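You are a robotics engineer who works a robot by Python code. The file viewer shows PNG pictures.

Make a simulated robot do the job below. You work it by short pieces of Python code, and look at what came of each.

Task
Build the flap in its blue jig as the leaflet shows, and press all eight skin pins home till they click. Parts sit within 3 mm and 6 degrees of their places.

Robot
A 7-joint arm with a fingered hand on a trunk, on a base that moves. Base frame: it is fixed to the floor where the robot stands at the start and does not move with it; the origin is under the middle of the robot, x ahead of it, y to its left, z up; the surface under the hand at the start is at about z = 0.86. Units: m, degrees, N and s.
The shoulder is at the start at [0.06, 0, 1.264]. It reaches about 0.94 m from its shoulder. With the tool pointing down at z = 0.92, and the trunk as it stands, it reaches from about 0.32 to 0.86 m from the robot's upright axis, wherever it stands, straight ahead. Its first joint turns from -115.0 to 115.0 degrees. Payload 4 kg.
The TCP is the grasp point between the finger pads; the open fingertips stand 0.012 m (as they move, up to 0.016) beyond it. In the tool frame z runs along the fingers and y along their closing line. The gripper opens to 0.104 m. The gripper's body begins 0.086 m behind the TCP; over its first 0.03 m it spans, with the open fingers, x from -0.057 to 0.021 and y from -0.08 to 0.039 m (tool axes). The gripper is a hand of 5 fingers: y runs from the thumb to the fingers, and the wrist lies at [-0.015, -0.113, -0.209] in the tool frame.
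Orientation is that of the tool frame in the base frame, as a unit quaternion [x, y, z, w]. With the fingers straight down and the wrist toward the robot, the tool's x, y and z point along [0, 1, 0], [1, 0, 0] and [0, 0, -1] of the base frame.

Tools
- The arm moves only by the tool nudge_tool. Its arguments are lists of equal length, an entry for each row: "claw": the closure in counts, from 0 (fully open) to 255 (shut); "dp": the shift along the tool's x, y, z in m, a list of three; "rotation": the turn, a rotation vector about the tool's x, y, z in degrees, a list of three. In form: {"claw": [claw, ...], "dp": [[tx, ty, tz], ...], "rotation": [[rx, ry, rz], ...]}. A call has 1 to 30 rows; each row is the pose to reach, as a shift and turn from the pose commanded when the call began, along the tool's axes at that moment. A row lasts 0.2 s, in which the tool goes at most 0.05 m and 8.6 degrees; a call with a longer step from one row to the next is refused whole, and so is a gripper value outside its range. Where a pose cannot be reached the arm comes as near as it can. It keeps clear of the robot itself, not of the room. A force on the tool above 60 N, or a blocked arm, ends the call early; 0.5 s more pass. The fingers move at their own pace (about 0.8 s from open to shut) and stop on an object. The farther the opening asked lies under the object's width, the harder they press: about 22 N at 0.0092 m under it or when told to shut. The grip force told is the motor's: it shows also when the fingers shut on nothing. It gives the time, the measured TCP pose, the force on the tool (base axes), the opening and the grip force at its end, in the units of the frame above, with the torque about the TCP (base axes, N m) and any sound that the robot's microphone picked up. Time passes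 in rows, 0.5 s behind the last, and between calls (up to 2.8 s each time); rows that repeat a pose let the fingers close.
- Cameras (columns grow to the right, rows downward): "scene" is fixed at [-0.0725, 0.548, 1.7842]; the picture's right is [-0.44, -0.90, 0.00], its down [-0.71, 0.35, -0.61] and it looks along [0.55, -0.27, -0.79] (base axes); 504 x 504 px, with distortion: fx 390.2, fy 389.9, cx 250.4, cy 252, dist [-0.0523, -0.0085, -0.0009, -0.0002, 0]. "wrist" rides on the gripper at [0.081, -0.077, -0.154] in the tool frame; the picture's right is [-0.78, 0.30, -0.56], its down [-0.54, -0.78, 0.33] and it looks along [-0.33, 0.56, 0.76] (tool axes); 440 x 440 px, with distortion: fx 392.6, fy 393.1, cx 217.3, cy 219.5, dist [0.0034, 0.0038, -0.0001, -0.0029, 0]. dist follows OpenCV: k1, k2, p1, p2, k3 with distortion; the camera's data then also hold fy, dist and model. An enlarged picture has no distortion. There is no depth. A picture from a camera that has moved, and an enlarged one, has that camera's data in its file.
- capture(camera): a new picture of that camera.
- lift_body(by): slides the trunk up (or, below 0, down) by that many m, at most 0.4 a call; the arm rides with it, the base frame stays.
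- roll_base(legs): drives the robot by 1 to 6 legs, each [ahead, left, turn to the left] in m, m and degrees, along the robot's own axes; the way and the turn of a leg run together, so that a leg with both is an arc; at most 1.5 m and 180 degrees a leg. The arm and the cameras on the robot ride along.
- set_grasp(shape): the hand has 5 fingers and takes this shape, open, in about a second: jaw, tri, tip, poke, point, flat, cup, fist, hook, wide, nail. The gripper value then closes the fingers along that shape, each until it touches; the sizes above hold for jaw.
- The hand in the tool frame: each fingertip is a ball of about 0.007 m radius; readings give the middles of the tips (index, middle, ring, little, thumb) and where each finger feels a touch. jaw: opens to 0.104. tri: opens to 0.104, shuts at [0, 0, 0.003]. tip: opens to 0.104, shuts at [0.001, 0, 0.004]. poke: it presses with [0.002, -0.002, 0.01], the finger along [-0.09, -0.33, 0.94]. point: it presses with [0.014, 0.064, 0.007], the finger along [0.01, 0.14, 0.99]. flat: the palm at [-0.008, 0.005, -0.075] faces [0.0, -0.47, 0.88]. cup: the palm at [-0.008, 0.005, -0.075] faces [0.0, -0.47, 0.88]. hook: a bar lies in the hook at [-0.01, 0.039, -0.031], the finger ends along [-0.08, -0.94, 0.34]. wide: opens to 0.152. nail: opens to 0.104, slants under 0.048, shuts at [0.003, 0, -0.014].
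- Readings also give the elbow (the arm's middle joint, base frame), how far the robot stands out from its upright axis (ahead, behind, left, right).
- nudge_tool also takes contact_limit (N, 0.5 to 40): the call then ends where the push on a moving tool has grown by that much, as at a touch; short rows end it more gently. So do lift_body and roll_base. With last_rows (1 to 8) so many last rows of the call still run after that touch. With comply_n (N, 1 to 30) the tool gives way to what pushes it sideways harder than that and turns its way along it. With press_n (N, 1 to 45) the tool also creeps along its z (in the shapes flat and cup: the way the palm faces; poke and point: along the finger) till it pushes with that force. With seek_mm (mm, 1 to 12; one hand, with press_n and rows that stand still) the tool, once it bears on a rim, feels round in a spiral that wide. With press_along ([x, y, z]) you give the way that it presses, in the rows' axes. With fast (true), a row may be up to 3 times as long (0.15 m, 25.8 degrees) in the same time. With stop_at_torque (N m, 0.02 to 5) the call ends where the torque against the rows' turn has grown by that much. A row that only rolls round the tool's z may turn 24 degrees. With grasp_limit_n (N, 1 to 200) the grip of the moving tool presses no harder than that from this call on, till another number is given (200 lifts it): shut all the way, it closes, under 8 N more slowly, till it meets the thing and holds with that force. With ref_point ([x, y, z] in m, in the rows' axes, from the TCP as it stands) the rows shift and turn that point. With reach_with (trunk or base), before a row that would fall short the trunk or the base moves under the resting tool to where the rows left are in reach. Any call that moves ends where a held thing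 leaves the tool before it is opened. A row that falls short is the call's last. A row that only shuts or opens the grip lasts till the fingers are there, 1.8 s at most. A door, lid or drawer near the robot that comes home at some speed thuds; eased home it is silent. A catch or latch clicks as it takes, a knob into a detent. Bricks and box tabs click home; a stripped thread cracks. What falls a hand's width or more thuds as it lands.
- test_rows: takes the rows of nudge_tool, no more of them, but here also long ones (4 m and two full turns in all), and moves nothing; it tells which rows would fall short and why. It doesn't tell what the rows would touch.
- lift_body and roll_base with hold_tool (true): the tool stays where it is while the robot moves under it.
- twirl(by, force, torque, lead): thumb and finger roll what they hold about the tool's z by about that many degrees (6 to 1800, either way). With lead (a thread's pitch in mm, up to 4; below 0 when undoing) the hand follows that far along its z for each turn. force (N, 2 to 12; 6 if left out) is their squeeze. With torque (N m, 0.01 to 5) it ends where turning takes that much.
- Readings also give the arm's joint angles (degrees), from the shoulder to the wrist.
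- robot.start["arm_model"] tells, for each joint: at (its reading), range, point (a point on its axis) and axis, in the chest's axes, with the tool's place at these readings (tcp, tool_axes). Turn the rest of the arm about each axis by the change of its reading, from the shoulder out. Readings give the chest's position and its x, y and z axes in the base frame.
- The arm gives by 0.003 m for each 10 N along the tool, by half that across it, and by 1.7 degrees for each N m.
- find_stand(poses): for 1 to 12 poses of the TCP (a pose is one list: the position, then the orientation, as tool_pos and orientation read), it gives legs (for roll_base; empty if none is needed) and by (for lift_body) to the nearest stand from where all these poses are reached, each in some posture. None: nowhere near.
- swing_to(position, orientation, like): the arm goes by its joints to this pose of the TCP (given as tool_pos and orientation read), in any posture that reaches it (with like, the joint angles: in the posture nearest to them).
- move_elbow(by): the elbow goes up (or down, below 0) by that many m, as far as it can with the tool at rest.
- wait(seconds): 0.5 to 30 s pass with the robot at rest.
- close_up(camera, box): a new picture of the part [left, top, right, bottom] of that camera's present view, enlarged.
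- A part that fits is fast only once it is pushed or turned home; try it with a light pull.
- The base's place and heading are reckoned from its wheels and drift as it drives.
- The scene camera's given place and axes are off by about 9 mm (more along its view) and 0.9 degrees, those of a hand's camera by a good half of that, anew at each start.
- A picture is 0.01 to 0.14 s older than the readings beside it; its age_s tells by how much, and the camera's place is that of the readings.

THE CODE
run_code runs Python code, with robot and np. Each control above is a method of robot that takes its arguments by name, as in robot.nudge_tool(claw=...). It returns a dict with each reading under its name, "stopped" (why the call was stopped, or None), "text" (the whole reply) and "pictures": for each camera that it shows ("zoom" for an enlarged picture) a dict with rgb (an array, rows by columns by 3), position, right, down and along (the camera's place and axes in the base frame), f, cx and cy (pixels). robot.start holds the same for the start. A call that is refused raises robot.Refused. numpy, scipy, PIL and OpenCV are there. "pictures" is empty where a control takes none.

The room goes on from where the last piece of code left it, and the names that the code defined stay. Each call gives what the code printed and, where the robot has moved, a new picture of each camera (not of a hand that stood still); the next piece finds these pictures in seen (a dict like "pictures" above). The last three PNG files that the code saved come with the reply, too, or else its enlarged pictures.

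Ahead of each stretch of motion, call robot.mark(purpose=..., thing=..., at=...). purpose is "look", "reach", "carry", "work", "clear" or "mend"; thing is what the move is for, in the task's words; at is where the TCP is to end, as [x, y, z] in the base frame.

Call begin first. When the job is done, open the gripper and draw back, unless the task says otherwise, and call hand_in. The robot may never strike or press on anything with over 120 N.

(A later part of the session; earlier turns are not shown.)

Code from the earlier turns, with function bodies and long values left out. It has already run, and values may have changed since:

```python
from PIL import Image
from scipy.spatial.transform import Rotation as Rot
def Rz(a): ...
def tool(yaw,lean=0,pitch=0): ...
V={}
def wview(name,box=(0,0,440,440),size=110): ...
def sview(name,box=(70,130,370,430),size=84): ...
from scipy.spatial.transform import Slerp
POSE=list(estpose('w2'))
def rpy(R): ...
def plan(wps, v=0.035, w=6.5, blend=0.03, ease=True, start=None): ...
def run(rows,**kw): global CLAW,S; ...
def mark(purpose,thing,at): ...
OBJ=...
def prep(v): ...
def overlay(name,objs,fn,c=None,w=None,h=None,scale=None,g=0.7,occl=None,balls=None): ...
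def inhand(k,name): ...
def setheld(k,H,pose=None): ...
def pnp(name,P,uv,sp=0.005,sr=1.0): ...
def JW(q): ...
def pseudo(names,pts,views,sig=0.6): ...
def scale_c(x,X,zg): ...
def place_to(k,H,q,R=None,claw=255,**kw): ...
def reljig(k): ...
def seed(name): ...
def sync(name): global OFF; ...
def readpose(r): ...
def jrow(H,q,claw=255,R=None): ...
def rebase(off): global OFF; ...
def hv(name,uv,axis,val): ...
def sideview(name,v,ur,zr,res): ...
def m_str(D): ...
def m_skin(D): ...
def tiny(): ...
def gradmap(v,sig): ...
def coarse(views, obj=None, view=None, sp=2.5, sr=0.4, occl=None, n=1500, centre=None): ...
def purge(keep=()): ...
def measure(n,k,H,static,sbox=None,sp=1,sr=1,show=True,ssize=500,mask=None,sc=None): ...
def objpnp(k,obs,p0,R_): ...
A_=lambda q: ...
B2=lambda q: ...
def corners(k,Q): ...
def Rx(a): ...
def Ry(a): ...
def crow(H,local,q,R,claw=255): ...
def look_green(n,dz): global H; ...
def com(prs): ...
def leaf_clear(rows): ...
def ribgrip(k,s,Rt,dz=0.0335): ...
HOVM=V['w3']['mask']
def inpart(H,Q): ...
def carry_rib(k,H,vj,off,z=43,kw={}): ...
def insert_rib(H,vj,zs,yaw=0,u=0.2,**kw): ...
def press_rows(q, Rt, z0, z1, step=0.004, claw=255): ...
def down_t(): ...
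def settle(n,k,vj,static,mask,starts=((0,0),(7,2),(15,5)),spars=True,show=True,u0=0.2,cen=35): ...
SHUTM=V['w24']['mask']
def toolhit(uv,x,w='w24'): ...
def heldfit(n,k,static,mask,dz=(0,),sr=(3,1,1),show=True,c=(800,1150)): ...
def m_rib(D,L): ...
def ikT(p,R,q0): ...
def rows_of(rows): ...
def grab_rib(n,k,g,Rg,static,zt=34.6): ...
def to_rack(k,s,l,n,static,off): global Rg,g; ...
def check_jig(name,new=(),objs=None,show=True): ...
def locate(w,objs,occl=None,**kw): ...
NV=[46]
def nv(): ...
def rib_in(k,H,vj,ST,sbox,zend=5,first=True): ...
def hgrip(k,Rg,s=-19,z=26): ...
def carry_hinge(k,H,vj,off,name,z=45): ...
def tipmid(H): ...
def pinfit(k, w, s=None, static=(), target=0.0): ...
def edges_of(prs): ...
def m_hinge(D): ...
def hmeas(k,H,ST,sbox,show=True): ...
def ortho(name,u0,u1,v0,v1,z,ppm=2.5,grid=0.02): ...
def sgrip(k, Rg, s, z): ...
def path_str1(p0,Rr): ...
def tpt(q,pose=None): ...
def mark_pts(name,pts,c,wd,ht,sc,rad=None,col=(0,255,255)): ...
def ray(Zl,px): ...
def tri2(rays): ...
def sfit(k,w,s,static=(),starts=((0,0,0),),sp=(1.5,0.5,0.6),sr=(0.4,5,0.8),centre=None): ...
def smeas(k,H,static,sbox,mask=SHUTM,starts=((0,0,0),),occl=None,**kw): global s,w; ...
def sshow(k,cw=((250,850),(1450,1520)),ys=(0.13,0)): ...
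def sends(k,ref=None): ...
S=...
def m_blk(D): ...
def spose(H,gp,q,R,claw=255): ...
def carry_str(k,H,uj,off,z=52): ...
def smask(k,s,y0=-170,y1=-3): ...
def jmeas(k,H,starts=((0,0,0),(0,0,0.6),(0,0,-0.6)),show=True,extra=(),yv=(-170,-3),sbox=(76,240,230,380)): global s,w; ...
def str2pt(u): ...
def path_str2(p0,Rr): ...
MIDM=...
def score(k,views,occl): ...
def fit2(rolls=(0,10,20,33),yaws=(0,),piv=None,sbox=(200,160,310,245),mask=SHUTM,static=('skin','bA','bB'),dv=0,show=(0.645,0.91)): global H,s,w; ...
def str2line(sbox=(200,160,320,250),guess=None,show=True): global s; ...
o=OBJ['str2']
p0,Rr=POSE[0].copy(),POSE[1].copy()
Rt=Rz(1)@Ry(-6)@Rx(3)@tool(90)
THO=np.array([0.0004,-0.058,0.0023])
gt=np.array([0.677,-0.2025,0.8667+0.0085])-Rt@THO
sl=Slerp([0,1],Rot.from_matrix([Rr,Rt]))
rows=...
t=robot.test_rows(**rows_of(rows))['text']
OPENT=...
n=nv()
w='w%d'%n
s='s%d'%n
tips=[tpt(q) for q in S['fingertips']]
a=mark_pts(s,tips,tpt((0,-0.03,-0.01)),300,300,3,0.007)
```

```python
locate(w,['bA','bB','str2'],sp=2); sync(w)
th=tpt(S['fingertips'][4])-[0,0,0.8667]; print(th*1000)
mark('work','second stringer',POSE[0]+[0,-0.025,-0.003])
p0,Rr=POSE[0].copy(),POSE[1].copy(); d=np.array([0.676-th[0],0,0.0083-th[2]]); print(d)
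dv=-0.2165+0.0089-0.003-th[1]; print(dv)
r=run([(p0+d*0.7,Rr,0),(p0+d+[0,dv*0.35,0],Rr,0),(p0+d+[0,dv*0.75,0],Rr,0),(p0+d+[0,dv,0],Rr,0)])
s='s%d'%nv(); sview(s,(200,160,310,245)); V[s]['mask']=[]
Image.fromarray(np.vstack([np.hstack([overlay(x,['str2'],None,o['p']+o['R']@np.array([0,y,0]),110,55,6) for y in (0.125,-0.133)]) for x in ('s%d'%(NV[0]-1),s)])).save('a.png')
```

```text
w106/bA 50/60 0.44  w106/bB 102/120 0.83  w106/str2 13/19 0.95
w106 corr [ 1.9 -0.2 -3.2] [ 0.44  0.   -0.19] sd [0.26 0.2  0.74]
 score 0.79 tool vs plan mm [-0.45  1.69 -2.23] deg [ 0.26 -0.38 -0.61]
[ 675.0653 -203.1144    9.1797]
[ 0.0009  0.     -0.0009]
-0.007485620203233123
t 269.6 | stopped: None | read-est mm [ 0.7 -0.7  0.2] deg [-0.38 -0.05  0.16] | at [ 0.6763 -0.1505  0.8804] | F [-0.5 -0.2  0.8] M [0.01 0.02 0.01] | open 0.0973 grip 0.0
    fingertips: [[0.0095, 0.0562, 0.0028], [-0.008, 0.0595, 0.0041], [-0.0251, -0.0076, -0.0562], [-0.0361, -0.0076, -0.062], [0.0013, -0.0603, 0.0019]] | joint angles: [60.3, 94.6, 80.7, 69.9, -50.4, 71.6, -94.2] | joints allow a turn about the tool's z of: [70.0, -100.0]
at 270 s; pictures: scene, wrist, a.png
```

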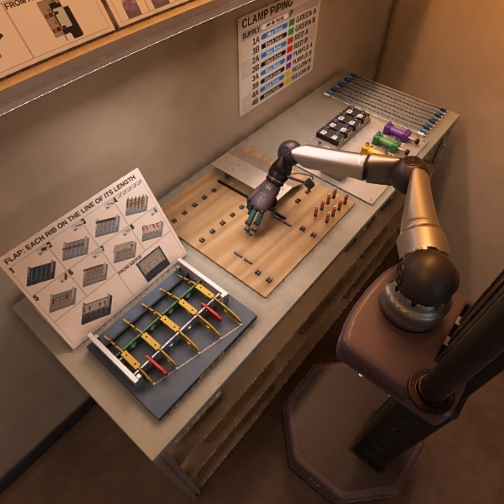

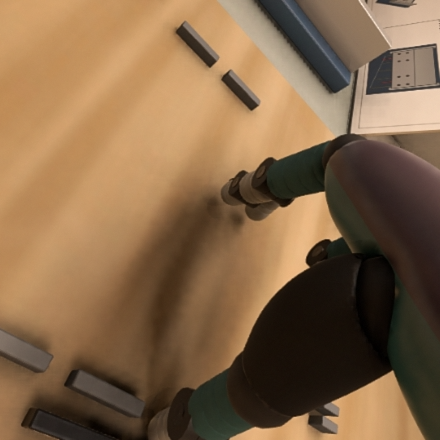

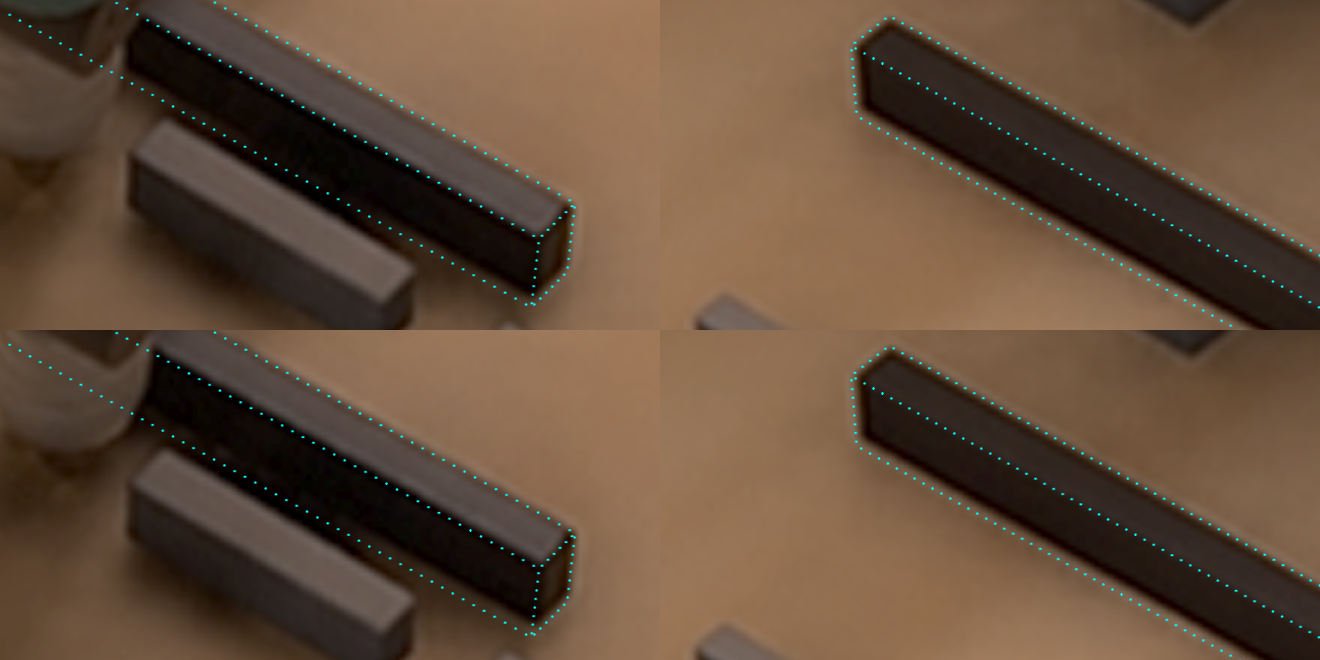

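```python
p0=POSE[0].copy()
r=run([(p0+[0,-0.0015,-0.0003],Rr,0),(p0+[0,-0.0033,-0.0005],Rr,0)])
s0_=s; s='s%d'%nv(); sview(s,(200,160,310,245)); V[s]['mask']=[]
Image.fromarray(np.vstack([np.hstack([overlay(x,['str2'],None,o['p']+o['R']@np.array([0,y,0]),110,55,6) for y in (0.125,-0.133)]) for x in (s0_,s)])).save('a.png')
```

```text
t 272.7 | stopped: None | read-est mm [ 0.7 -0.9  0.2] deg [-0.38 -0.05  0.16] | at [ 0.6763 -0.1538  0.8799] | F [ 1.6 -0.6 -0.1] M [ 0.04  0.01 -0.02] | open 0.0973 grip 0.1
    fingertips: [[0.0095, 0.0562, 0.0028], [-0.008, 0.0595, 0.0041], [-0.0251, -0.0076, -0.0562], [-0.0361, -0.0076, -0.062], [0.0013, -0.0603, 0.0019]] | joint angles: [60.5, 95.5, 81.7, 69.3, -51.6, 72.5, -94.2] | joints allow a turn about the tool's z of: [70.0, -100.0]
at 273 s; pictures: scene, wrist, a.png
```

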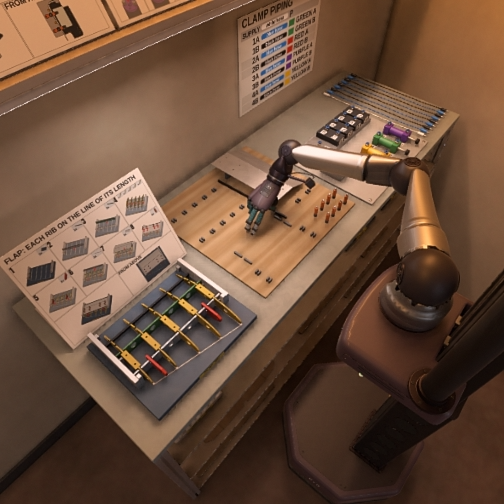

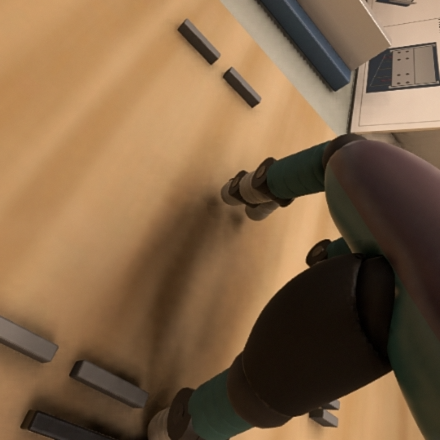

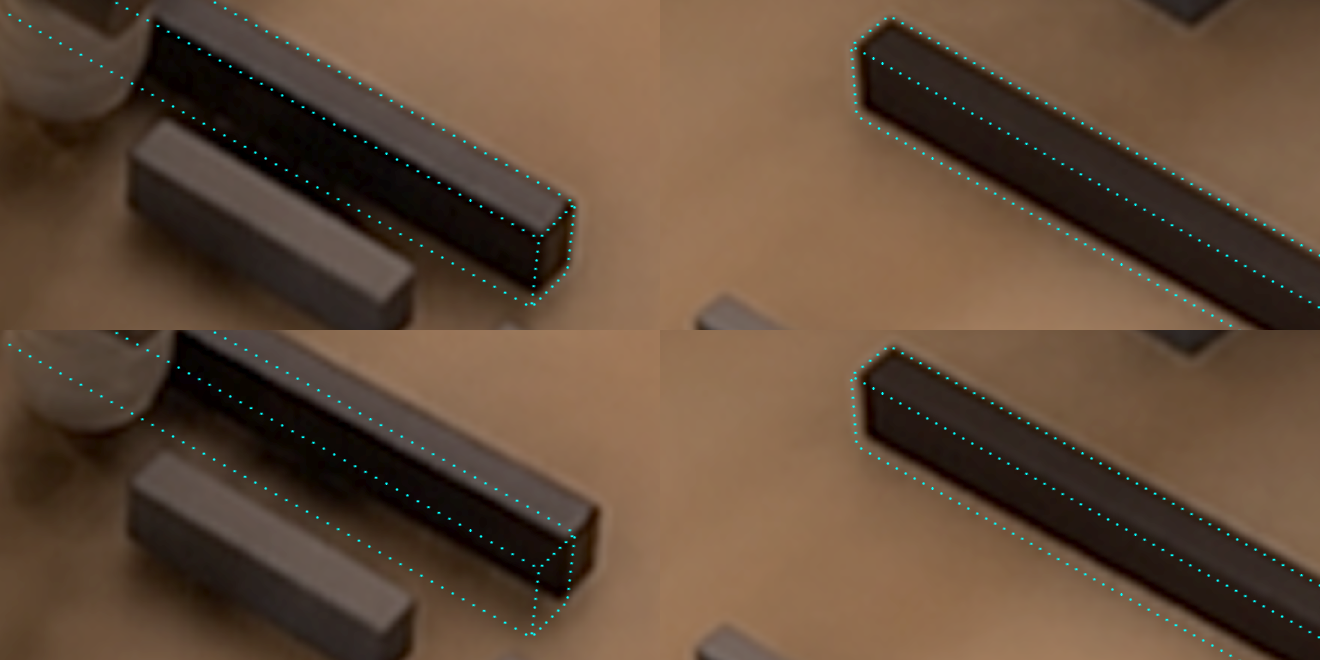

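```python
p0=POSE[0].copy()
r=run([(p0+[0,-d/1000,0],Rr,0) for d in (2.5,6.5,10.5,14.5,17)])
far=o['p']+o['R']@np.array([0,-0.1494,0]); o['R']=Rz(96.4); o['p']=far+o['R']@np.array([0,0.1494,0])
str2line(guess=[(o['p'],96.4),(o['p']+[0,0.002,0],95.6),(o['p']+[0,-0.002,0],97.2)],show=False)
yaw=rpy(o['R'])[2]; print(str2pt(0.66),str2pt(0.735))
Rg=Rz(yaw-90)@Rx(-0.5)@tool(87)
def sgrip2(k,Rg,pt,z): return np.array([pt[0],pt[1],0.8667+z/1000])-Rg@np.array([0,0,0.0037])
g=sgrip2('str2',Rg,str2pt(0.660),8.8); p0=POSE[0].copy()
rows=plan([(p0+[-0.001,0.003,0.013],Rr,0,0.008),(p0+[-0.018,0,0.017],Rr,10),(g+[0,0.004,0.016],Rg,205,0.018),(g+[0,0,0.009],Rg,212,0.007)],v=0.012,w=5,blend=0.003)
for p,R,c in rows:
    y=-(0.007+0.051*(255-c)/255); print(c,((p+R@np.array([0,y,0.0023])-[0,0,0.8667])*1000).round(0),((p+R@np.array([0.0087,-y,0.004])-[0,0,0.8667])*1000).round(0))
t=robot.test_rows(**rows_of(rows))['text']; print(len(rows),t.split('\n')[0])
if t.startswith('every') and 95<yaw<98.5:
    mark('reach','second stringer',g); r=run(rows)
    n=nv(); w='w%d'%n; wview(w); V[w]['mask']=HOVM; SB=['skin','bA','bB']; locate(w,SB+['str2'],sp=2); sync(w)
    H=inhand('str2',w); print(inpart(H,S['fingertips'])); overlay(w,SB+['str2'],'a.png',scale=0.5)
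```

```text
t 276.4 | stopped: None | read-est mm [ 0.5 -0.4  1.1] deg [-0.38 -0.05  0.16] | at [ 0.6763 -0.1708  0.8799] | F [0.1 1.1 0.5] M [ 0.    0.   -0.01] | open 0.0973 grip 0.1
    fingertips: [[0.0095, 0.0562, 0.0028], [-0.008, 0.0595, 0.0041], [-0.0251, -0.0076, -0.0562], [-0.0361, -0.0076, -0.062], [0.0013, -0.0603, 0.0019]] | joint angles: [60.9, 95.4, 81.7, 67.1, -51.0, 74.1, -96.3] | joints allow a turn about the tool's z of: [70.0, -90.0]
[0.53] [ 0.7779 -0.2297  0.8667] [ 0.   0.  96.4]
[0.33] [ 0.7774 -0.2276  0.8667] [ 0.  -0.  95.1]
[0.54] [ 0.7783 -0.2297  0.8667] [ 0.   0.  96.4]
[ 0.66   -0.243   0.8667] [ 0.735  -0.2346  0.8667]
0 [ 677. -228.   11.] [ 667. -112.   15.]
0 [ 676. -226.   19.] [ 667. -110.   22.]
5 [ 669. -226.   23.] [ 659. -112.   26.]
16 [ 659. -228.   25.] [ 649. -118.   28.]
65 [ 660. -235.   26.] [ 649. -145.   27.]
113 [ 661. -242.   26.] [ 649. -172.   26.]
161 [ 661. -249.   26.] [ 650. -198.   25.]
205 [ 661. -256.   26.] [ 650. -223.   24.]
210 [ 661. -258.   21.] [ 650. -226.   19.]
212 [ 661. -259.   19.] [ 650. -228.   17.]
10 every row is in reach
t 281.2 | stopped: None | read-est mm [ 3.  -1.8  1.2] deg [-0.52  0.26  0.7 ] | at [ 0.66   -0.2429  0.8882] | F [-0.1 -0.  -0.1] M [-0.01  0.    0.  ] | open 0.0178 grip 0.1
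    fingertips: [[0.0087, 0.0165, 0.0036], [-0.0094, 0.0157, 0.0038], [-0.0251, -0.0076, -0.0562], [-0.0361, -0.0076, -0.062], [-0.0001, -0.0164, 0.0029]] | joint angles: [58.3, 93.0, 79.7, 54.4, -50.8, 87.0, -102.8] | joints allow a turn about the tool's z of: [80.0, -80.0]
w110/skin 20/43 0.15  w110/bA 87/92 0.61  w110/bB 30/36 1.02  w110/str2 96/113 0.27
w110 corr [ 1.5  2.1 -4.2] [-0.03 -0.26 -0.06] sd [0.09 0.17 0.25]
 score 0.84 tool vs plan mm [ 2.06  0.44 -0.08] deg [-0.55 -0.03  0.53]
[array([ 17. , 124.9,  17.5]), array([ 15.5, 106.9,  17.3]), array([-7.4, 92.2, 77.8]), array([-7.8, 81.2, 83.6]), array([-16.2, 117.6,  18.8])]
at 281 s; pictures: scene, wrist, a.png
```

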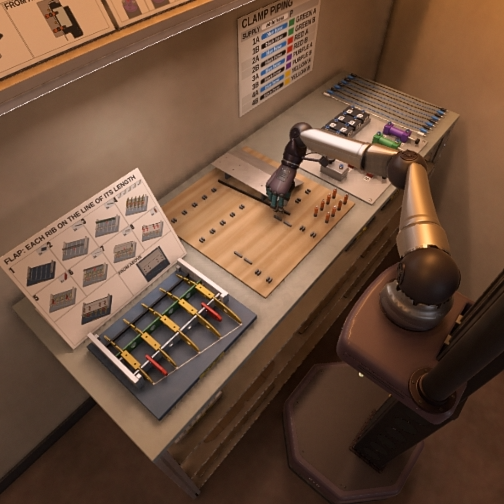

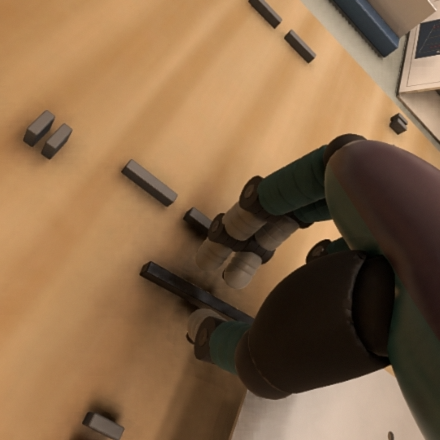

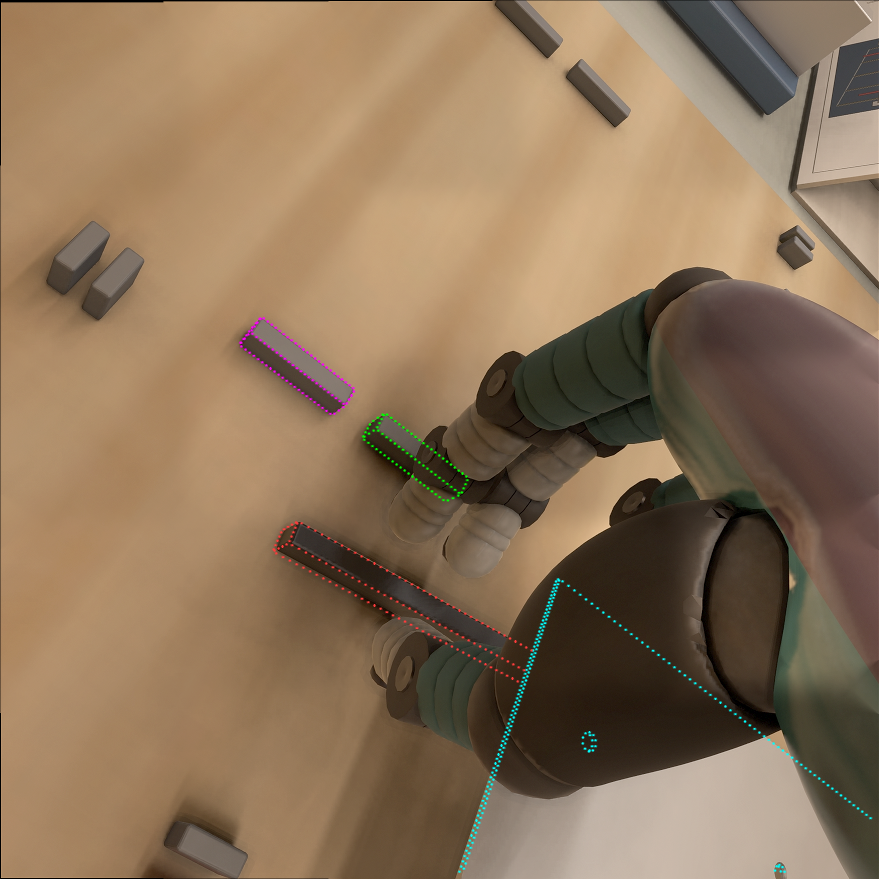

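```python
def tipdown(k,g,Rg,static,claw=220,zt=8.9):
    global w,H
    r=run([(g+[0,0,0.005],Rg,216),(g+[0,0,0.0012],Rg,claw),(g+[0,0,0.0004],Rg,claw)])
    w='w%d'%nv(); wview(w); V[w]['mask']=HOVM; locate(w,static+[k],sp=1); sync(w); H=inhand(k,w)
    t=np.array(inpart(H,S['fingertips']))[[0,1,4]]; print('tips',t)
    d=np.array([0.3-(t[0,0]+t[1,0]+2*t[2,0])/4,0,zt-(t[0,2]+t[1,2]+2*t[2,2])/4]); print('trim',d); return OBJ[k]['R']@d/1000
Rg=Rx(1.2)@Rg; g=sgrip2('str2',Rg,str2pt(0.660),8.9)
d=tipdown('str2',g,Rg,SB); overlay(w,SB+['str2'],'a.png',scale=0.5)
```

```text
t 282.4 | stopped: None | read-est mm [-1.1 -0.1 -0.4] deg [-0.19  0.3   0.23] | at [ 0.66   -0.243   0.8797] | F [ 0.6  0.6 -0.2] M [0.03 0.01 0.02] | open 0.0125 grip 0.1
    fingertips: [[0.0079, 0.0143, 0.004], [-0.0086, 0.0143, 0.0037], [-0.0251, -0.0076, -0.0562], [-0.0375, -0.0082, -0.0615], [0.0001, -0.0153, 0.0022]] | joint angles: [58.7, 94.1, 79.6, 53.6, -50.2, 86.9, -103.7] | joints allow a turn about the tool's z of: [80.0, -80.0]
w111/skin 18/33 0.30  w111/bA 91/97 0.73  w111/bB 22/28 1.01  w111/str2 91/109 0.22
w111 corr [ 2.7  1.5 -3. ] [-0.31 -0.18 -0.02] sd [0.08 0.15 0.2 ]
 score 0.84 tool vs plan mm [ 0.07 -0.27  0.44] deg [-0.51  0.06  0.13]
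tips [[ 14.4 126.2   9.5]
 [ 13.5 109.7   9.8]
 [-15.6 119.9  11.2]]
trim [ 1.125  0.    -1.525]
at 282 s; pictures: scene, wrist, a.png
```

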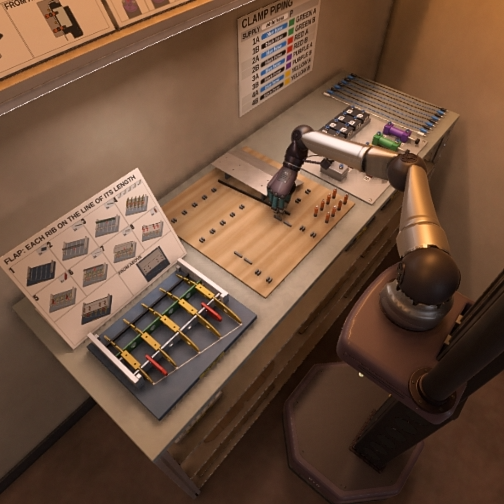

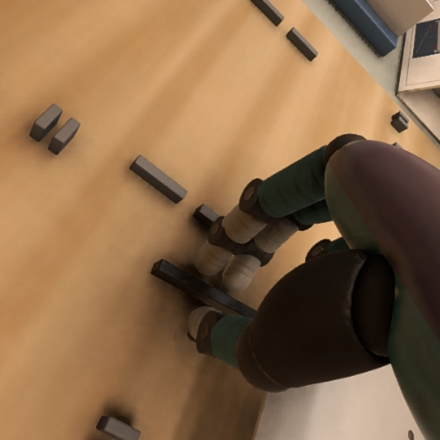

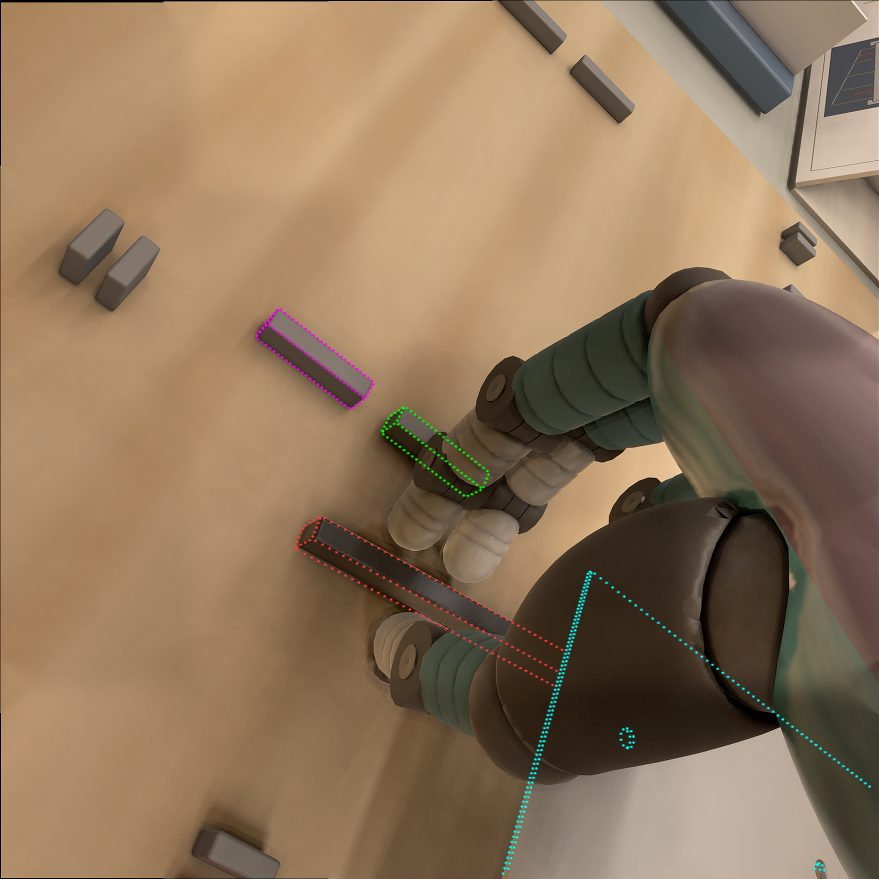

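```python
def pinch_flat(d,claw=220,lim=8):
    Rr=POSE[1].copy(); r=run([(POSE[0]+d,Rr,claw)])
    if r['force'][2]<1.2: r=run([(POSE[0],POSE[1],claw)]*3,press_n=1.5,press_along=down_t())
    return run([(POSE[0],POSE[1],255)]*3,press_n=1.5,press_along=down_t(),grasp_limit_n=lim)
r=pinch_flat(d)
fit2(rolls=(0,12,-12),yaws=(0,2,4),piv=str2pt(0.66))
```

```text
t 283.3 | stopped: None | read-est mm [-0.4 -0.5  0.1] deg [0.18 0.15 0.1 ] | at [ 0.6599 -0.2422  0.8786] | F [ 0.3  0.3 -0.3] M [-0.02 -0.01  0.01] | open 0.0134 grip 0.0
    fingertips: [[0.0079, 0.0143, 0.004], [-0.0086, 0.0143, 0.0037], [-0.0251, -0.0076, -0.0562], [-0.0375, -0.0082, -0.0615], [0.0001, -0.0153, 0.0022]] | joint angles: [58.7, 94.2, 79.5, 53.8, -50.3, 86.6, -103.7] | joints allow a turn about the tool's z of: [80.0, -80.0]
t 284.2 | stopped: None | read-est mm [0. 0. 0.] deg [0. 0. 0.] | at [ 0.66   -0.2423  0.8783] | F [-0.5  0.4  1.4] M [-0.02  0.02  0.03] | open 0.0136 grip 0.0
    mean force: [0.31, 0.14, 0.23] | fingertips: [[0.0079, 0.0143, 0.004], [-0.0086, 0.0143, 0.0037], [-0.0251, -0.0076, -0.0562], [-0.0375, -0.0082, -0.0615], [0.0001, -0.0153, 0.0022]] | touch: [-, -, -, -, [0.0029, -0.0191, 0.0119]] | joint angles: [58.6, 94.3, 79.4, 53.7, -50.3, 86.6, -103.7] | joints allow a turn about the tool's z of: [80.0, -80.0]
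t 286.1 | stopped: None | read-est mm [0. 0. 0.] deg [0. 0. 0.] | at [ 0.66   -0.2422  0.8793] | F [-0.3 -1.6  2.4] M [-0.04 -0.01  0.01] | open 0.0001 grip 8.5
    mean force: [0.14, -0.3, 0.96] | fingertips: [[0.0091, 0.0072, 0.0039], [-0.0089, 0.0086, 0.0043], [-0.0248, -0.0055, -0.0641], [-0.0355, -0.0068, -0.0691], [-0.0003, -0.0092, 0.0035]] | touch: [[0.0087, 0.0024, 0.004], [-0.0092, 0.0016, 0.0038], -, -, [0.0016, -0.0062, 0.005]] | joint angles: [58.5, 94.2, 79.4, 53.5, -50.2, 86.6, -103.8] | joints allow a turn about the tool's z of: [80.0, -80.0]
w112/skin 28/63 0.35  w112/bA 94/97 0.54  w112/bB 40/51 0.79
w112 corr [ 2.7  0.9 -3.8] [-0.14 -0.05  0.01] sd [0.12 0.34 0.31]
 score 0.78 tool vs plan mm [ 0.45 -0.45 -1.37] deg [-0.15 -0.06 -0.07]
0 0 [0.52 0.59] [ 0.7788 -0.2305  0.8668] [-1.1  0.   6.8]
0 12 [0.38 0.51] [ 0.7786 -0.2294  0.8663] [8.  0.9 6.5]
0 -12 [0.4 0.8] [ 0.7786 -0.2305  0.8682] [-10.   -0.7   6.8]
2 0 [0.52 0.59] [ 0.7787 -0.2298  0.8672] [ 0.5 -0.1  6.9]
2 12 [0.47 0.5 ] [ 0.7786 -0.2287  0.8666] [10.4  0.8  6.9]
2 -12 [0.44 0.78] [ 0.7789 -0.2299  0.8687] [-7.1 -1.2  7.4]
4 0 [0.35 0.33] [ 0.7778 -0.2231  0.8669] [-0.1 -0.   9.6]
4 12 [0.36 0.42] [ 0.7784 -0.2264  0.8689] [16.5  0.4  8.2]
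4 -12 [0.33 0.33] [ 0.7778 -0.2238  0.8678] [-11.4  -1.1   9.6]
[array([  9.5, 127.7,   8.2]), array([  9.7, 109.6,   7.6]), array([-14.1,  93.8,  73.3]), array([-16.7,  83.2,  77.8]), array([ -7.4, 119.4,   6.3])] [array([  4.7, 127.6,   7.5]), array([  2.7, 109.8,   7.2]), None, None, array([ -4.1, 121.1,   5.2])]
at 286 s; pictures: scene, wrist, a.png
```

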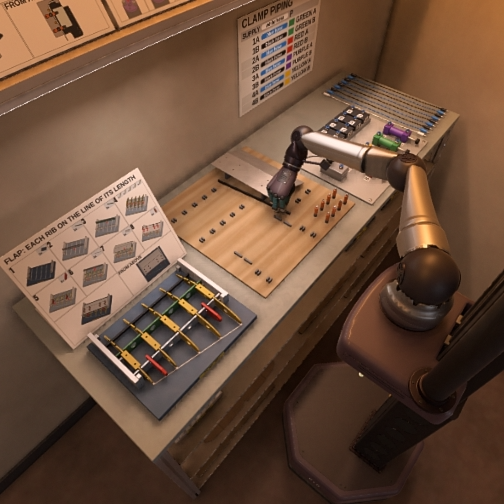

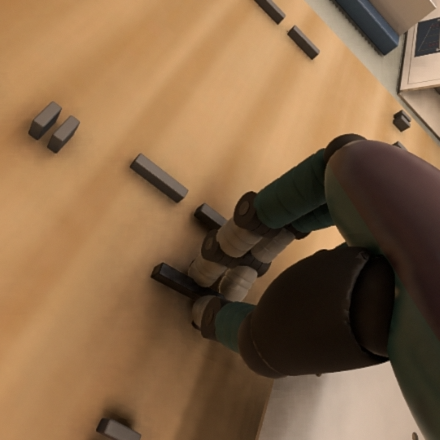

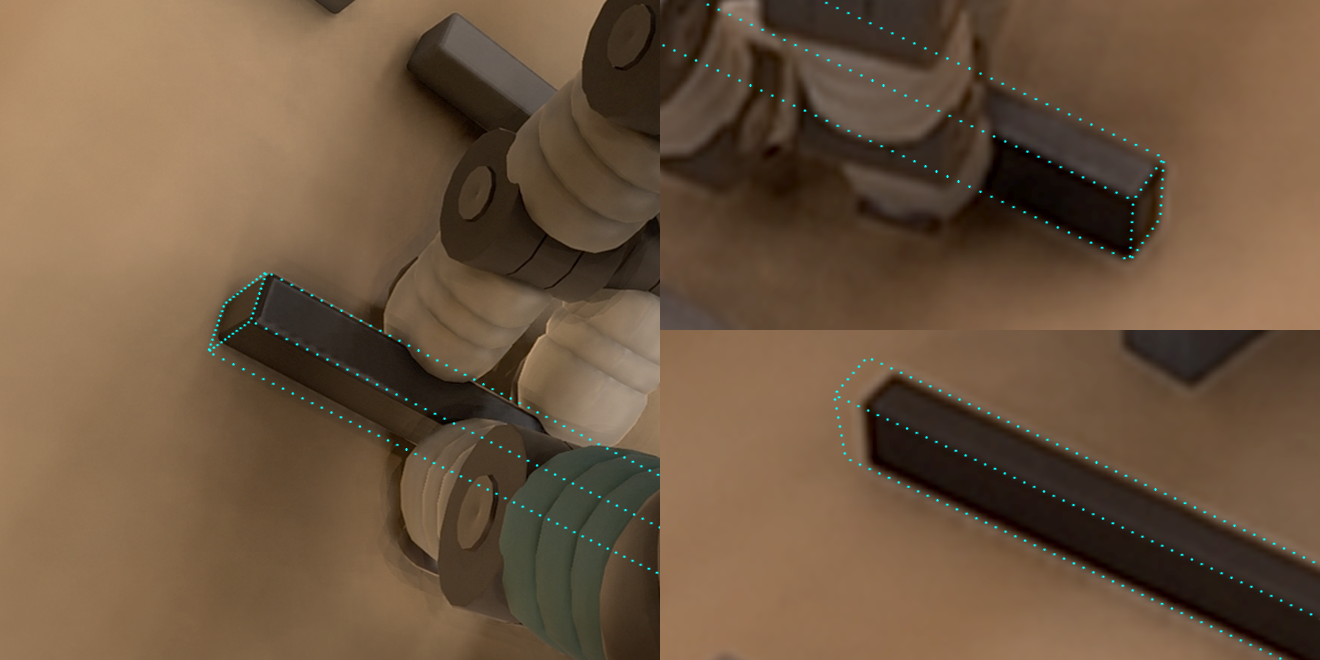

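```python
o=OBJ['str2']; o['R']=Rz(96.7); o['p']=np.array([0.7782,-0.2303,0.8667]); H=inhand('str2',w)
gp=np.array([0,0.119,0]); q0=o['p']+o['R']@gp; print(q0)
Rl=o['R']@Rx(1.7); q1=np.array([0.541,-0.2545,0.8667])
mark('carry','second stringer',spose(H,gp,q1,o['R'])[0])
rows=plan([spose(H,gp,q0+[-0.004,0,0.006],Rl)+(0.004,),spose(H,gp,q0+[-0.025,-0.001,0.008],Rl)+(0.012,),spose(H,gp,q1+[0.004,0.0003,0.008],Rl),spose(H,gp,q1+[0,0,0.0012],o['R'])+(0.004,)],v=0.018,w=2,blend=0.003)
t=robot.test_rows(**rows_of(rows))['text']; print(len(rows),t.split('\n')[0])
if t.startswith('every'):
    r=run(rows); setheld('str2',H)
    n=nv(); w='w%d'%n; s='s%d'%n; wview(w); V[w]['mask']=SHUTM; seed(w); sview(s,(225,170,335,255)); V[s]['mask']=[]
    Image.fromarray(overlay(s,['str2'],None,OBJ['str2']['p'],640,440,1.9)).save('a.png')
```

```text
[ 0.66   -0.2442  0.8667]
12 every row is in reach
t 288.9 | stopped: None | read-est mm [ 0.1  0.4 -0.3] deg [0.42 0.24 0.07] | at [ 0.5414 -0.253   0.8791] | F [ 0.6  0.3 -0.6] M [-0.03 -0.03 -0.02] | open 0.0003 grip 7.5
    fingertips: [[0.0097, 0.0063, 0.0042], [-0.0089, 0.0086, 0.0043], [-0.0254, -0.0053, -0.0649], [-0.0369, -0.0054, -0.0714], [0.0004, -0.0097, 0.0032]] | touch: [[0.0079, 0.0007, 0.0045], [-0.0101, 0.0012, 0.0035], -, -, [-0.0001, -0.0044, 0.003]] | joint angles: [79.2, 92.5, 77.4, 79.7, -52.3, 82.0, -100.3] | joints allow a turn about the tool's z of: [80.0, -90.0]
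at 289 s; pictures: scene, wrist, a.png
```

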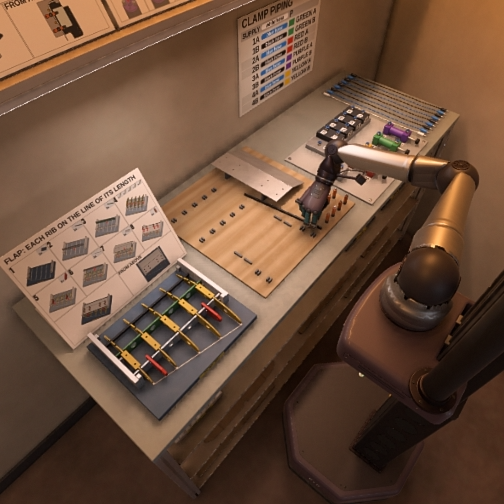

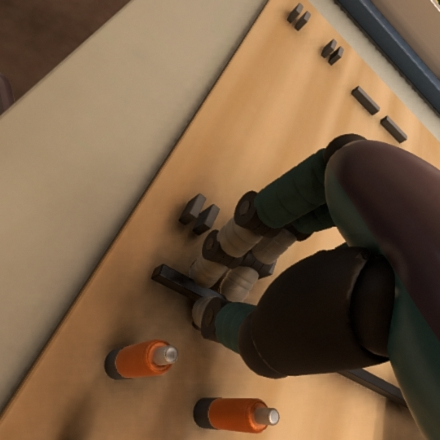

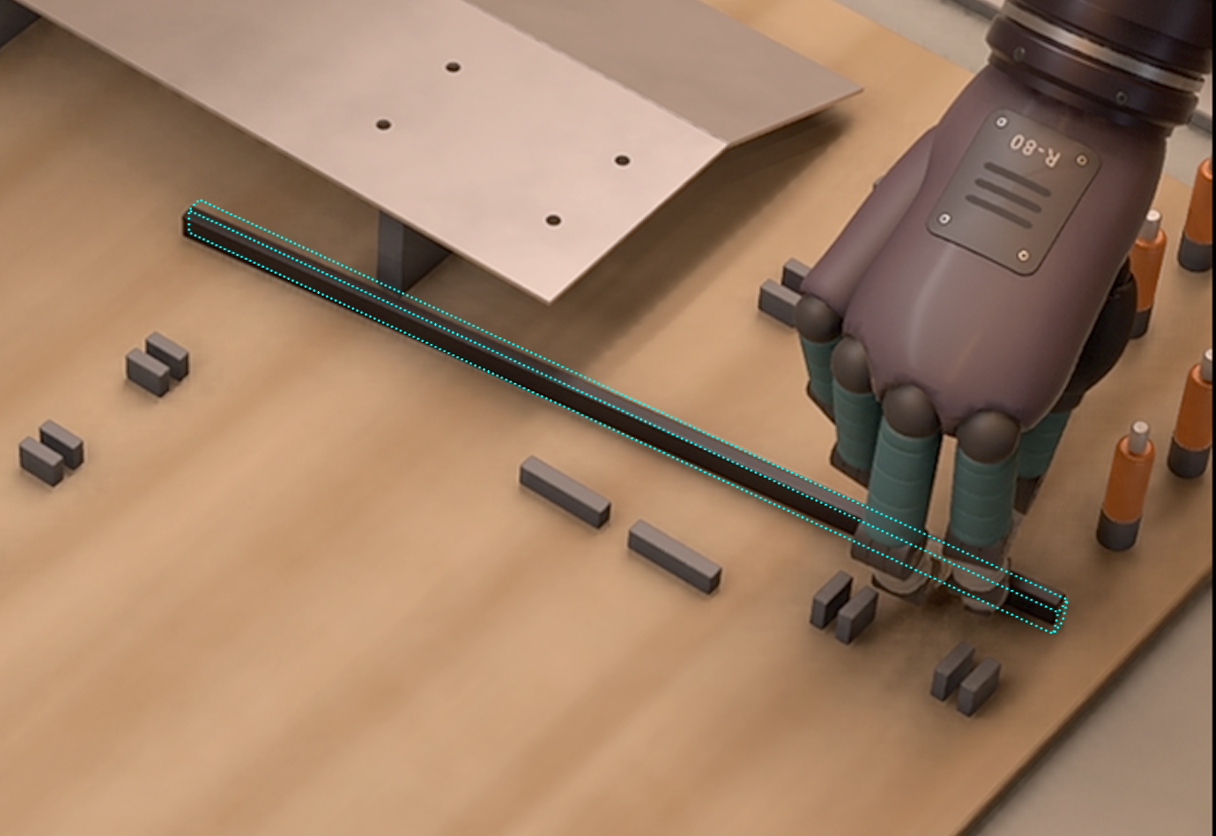

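```python
p0,Rr=POSE[0].copy(),POSE[1].copy()
r=run([(p0+[0,0,-0.0005],Rr,255),(p0+[0,0,-0.0005],Rr,224)])
str2line(sbox=(225,170,335,255),guess=[((0.6595,-0.240),97),((0.6595,-0.2385),97.6),((0.6595,-0.2405),96.4)],show=False)
o=OBJ['str2']; yaw=rpy(o['R'])[2]
Rg=Rz(yaw-90)@Rx(0.2)@tool(87); pt=o['p']+o['R']@np.array([0,0.022,0]); g=sgrip2('str2',Rg,pt,8.6); print(pt)
mark('reach','second stringer',g); p0=POSE[0].copy()
rows=plan([(p0+[0,0.001,0.014],Rr,224,0.008),(p0+[0.025,0.007,0.016],Rr,224),(g+[-0.006,0,0.015],Rg,212,0.02),(g+[0,0,0.009],Rg,212,0.007)],v=0.014,w=5,blend=0.003)
t=robot.test_rows(**rows_of(rows))['text']; print(len(rows),t.split('\n')[0])
if t.startswith('every'):
    r=run(rows)
    n=nv(); w='w%d'%n; wview(w); V[w]['mask']=HOVM; locate(w,SB+['str2'],sp=2); sync(w)
    H=inhand('str2',w); print(inpart(H,S['fingertips'])); overlay(w,SB+['str2'],'a.png',scale=0.5)
```

```text
t 290.6 | stopped: None | read-est mm [-0.1  0.3  0.1] deg [0.42 0.24 0.07] | at [ 0.5414 -0.253   0.8786] | F [-0.1  0.4  0.3] M [ 0.   -0.02 -0.01] | open 0.0129 grip 0.0
    fingertips: [[0.0094, 0.0132, 0.0034], [-0.0091, 0.015, 0.0047], [-0.0251, -0.0074, -0.0571], [-0.0374, -0.0081, -0.0632], [-0.0004, -0.0145, 0.0033]] | joint angles: [79.2, 92.5, 77.4, 79.7, -52.3, 82.0, -100.3] | joints allow a turn about the tool's z of: [80.0, -90.0]
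[0.6] [ 0.6596 -0.2402  0.8667] [-0.   0.  97.6]
[0.6] [ 0.6596 -0.2402  0.8667] [-0.   0.  97.6]
[0.59] [ 0.6596 -0.2402  0.8667] [-0.   0.  97.6]
[ 0.6378 -0.2431  0.8667]
10 every row is in reach
t 293.0 | stopped: None | read-est mm [ 2.8 -1.   0.4] deg [ 0.34  0.34 -0.26] | at [ 0.6378 -0.2431  0.888 ] | F [ 0.1 -0.5  0. ] M [-0.02 -0.01  0.01] | open 0.0161 grip 0.0
    fingertips: [[0.0087, 0.0155, 0.0039], [-0.0089, 0.016, 0.0041], [-0.025, -0.0071, -0.0559], [-0.0365, -0.0084, -0.062], [-0.0002, -0.0158, 0.0033]] | joint angles: [62.5, 92.6, 78.9, 59.6, -49.5, 86.2, -102.7] | joints allow a turn about the tool's z of: [80.0, -80.0]
w115/skin 19/43 0.32  w115/bA 60/72 0.81  w115/str2 210/277 0.80
w115 corr [ 0.5  2.1 -4. ] [-0.27 -0.25  0.39] sd [0.16 0.22 0.25]
 score 0.87 tool vs plan mm [ 0.47  0.33 -0.32] deg [0.08 0.05 0.07]
[array([16.2, 29.4, 17.2]), array([15.8, 11.8, 16.9]), array([-8.4, -3.2, 76.8]), array([-10.3, -14.6,  82.9]), array([-15.5,  22.1,  17.6])]
at 293 s; pictures: scene, wrist, a.png
```

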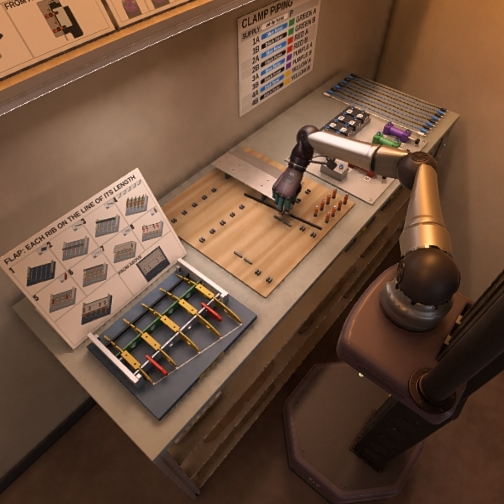

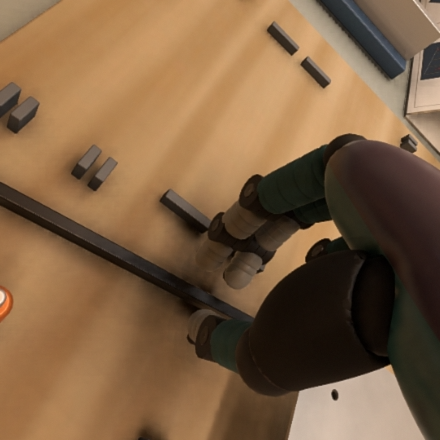

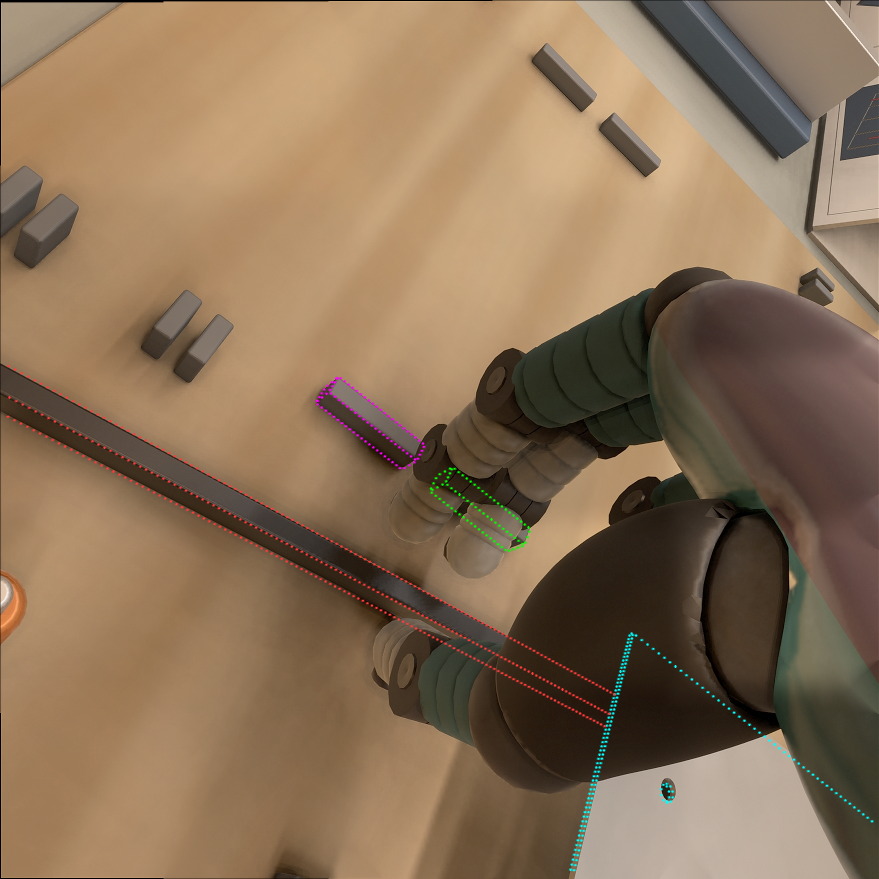

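```python
Rg=Rx(-1.8)@Rg; g=sgrip2('str2',Rg,pt,8.6)
d=tipdown('str2',g,Rg,SB,zt=8.7)
if np.linalg.norm(d)<0.003:
    r=pinch_flat(d)
    fit2(rolls=(0,8,-8),yaws=(0,1.5,3),piv=pt,sbox=(225,170,335,255))
```

```text
t 293.9 | stopped: None | read-est mm [-1.1  1.  -0.9] deg [ 0.32 -0.03 -0.26] | at [ 0.6378 -0.243   0.8794] | F [0.1 0.2 0.2] M [ 0.   -0.02 -0.02] | open 0.015 grip 0.0
    fingertips: [[0.0094, 0.0138, 0.0043], [-0.0084, 0.0146, 0.0027], [-0.0247, -0.0067, -0.055], [-0.0358, -0.0085, -0.0617], [-0.0008, -0.0152, 0.0031]] | joint angles: [62.7, 92.6, 77.9, 60.8, -50.7, 84.5, -102.4] | joints allow a turn about the tool's z of: [80.0, -80.0]
w116/skin 21/48 0.47  w116/bA 54/66 0.70  w116/str2 206/288 0.69
w116 corr [ 2.3  0.4 -3.4] [-0.32 -0.21  0.33] sd [0.13 0.19 0.22]
 score 0.85 tool vs plan mm [ 0.03 -0.38 -0.46] deg [ 0.11 -0.21  0.03]
tips [[ 13.9  30.7   7.6]
 [ 13.8  12.9   9.2]
 [-15.6  22.    9.5]]
trim [ 1.175  0.    -0.25 ]
t 294.6 | stopped: None | read-est mm [-1.9 -0.2  0.2] deg [ 0.21  0.18 -0.29] | at [ 0.6377 -0.2422  0.8787] | F [-0.9 -0.2 -0.4] M [-0.02 -0.01 -0.01] | open 0.015 grip 0.1
    fingertips: [[0.0094, 0.0138, 0.0043], [-0.0084, 0.0146, 0.0027], [-0.0247, -0.0067, -0.055], [-0.0358, -0.0085, -0.0617], [-0.0008, -0.0152, 0.0031]] | joint angles: [62.8, 92.6, 77.9, 61.3, -50.7, 84.3, -102.2] | joints allow a turn about the tool's z of: [80.0, -80.0]
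t 295.4 | stopped: None | read-est mm [0. 0. 0.] deg [0. 0. 0.] | at [ 0.6366 -0.2433  0.8774] | F [ 0.3  0.3 -0.1] M [ 0.02 -0.01  0.02] | open 0.015 grip 0.2
    mean force: [0.12, -0.11, 0.2] | fingertips: [[0.0094, 0.0138, 0.0043], [-0.0084, 0.0146, 0.0027], [-0.0247, -0.0067, -0.055], [-0.0358, -0.0085, -0.0617], [-0.0008, -0.0152, 0.0031]] | joint angles: [62.7, 92.7, 77.8, 61.1, -50.7, 84.3, -102.3] | joints allow a turn about the tool's z of: [80.0, -80.0]
t 297.1 | stopped: None | read-est mm [0. 0. 0.] deg [0. 0. 0.] | at [ 0.6363 -0.2439  0.8778] | F [ 0.5 -1.   2.7] M [-0.   -0.01 -0.04] | open 0.0008 grip 8.1
    mean force: [0.39, 0.07, 1.7] | fingertips: [[0.008, 0.0081, 0.0041], [-0.0088, 0.0081, 0.0039], [-0.0247, -0.0051, -0.0624], [-0.0359, -0.0065, -0.0679], [0.0003, -0.0078, 0.0032]] | touch: [[0.0087, 0.0034, 0.0045], [-0.0084, 0.003, 0.0048], -, -, [0.0001, -0.0031, 0.003]] | joint angles: [62.8, 92.7, 77.8, 61.1, -50.7, 84.2, -102.4] | joints allow a turn about the tool's z of: [80.0, -80.0]
w117/skin 32/70 0.27  w117/bA 79/92 0.43
w117 corr [ 2.3  0.3 -2.8] [-0.01 -0.08  0.03] sd [0.19 0.42 0.39]
 score 0.87 tool vs plan mm [0.25 0.13 0.4 ] deg [ 0.01 -0.02 -0.04]
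0 0 [0.67 0.63] [ 0.6598 -0.2417  0.8665] [-1.7  0.1  6.7]
0 8 [0.67 0.4 ] [ 0.6597 -0.2416  0.8664] [1.8 0.7 6.8]
0 -8 [0.3  0.83] [ 0.6595 -0.2423  0.867 ] [-6.9 -0.5  6.9]
1.5 0 [0.67 0.63] [ 0.6598 -0.2417  0.8665] [-1.7  0.1  6.7]
1.5 8 [0.67 0.41] [ 0.6597 -0.2416  0.8665] [1.9 0.8 6.9]
1.5 -8 [0.38 0.7 ] [ 0.6596 -0.2418  0.8674] [-5.9 -0.7  7.1]
3 0 [0.33 0.37] [ 0.6597 -0.24    0.8661] [-3.5  0.3  8.1]
3 8 [0.37 0.37] [ 0.6595 -0.2403  0.8664] [0.4 1.2 8. ]
3 -8 [0.36 0.68] [ 0.6599 -0.2415  0.8675] [-5.3 -0.8  7.3]
[array([ 8.8, 31.1,  7.6]), array([ 8.1, 14.3,  7.8]), array([-6.4, -0.9, 74. ]), array([ -8.3, -12.1,  79.5]), array([-7.4, 24. ,  8.3])] [array([ 4.1, 32. ,  7.1]), array([ 3. , 14.9,  6.8]), None, None, array([-2.7, 23.6,  8.6])]
at 297 s; pictures: scene, wrist, a.png
```

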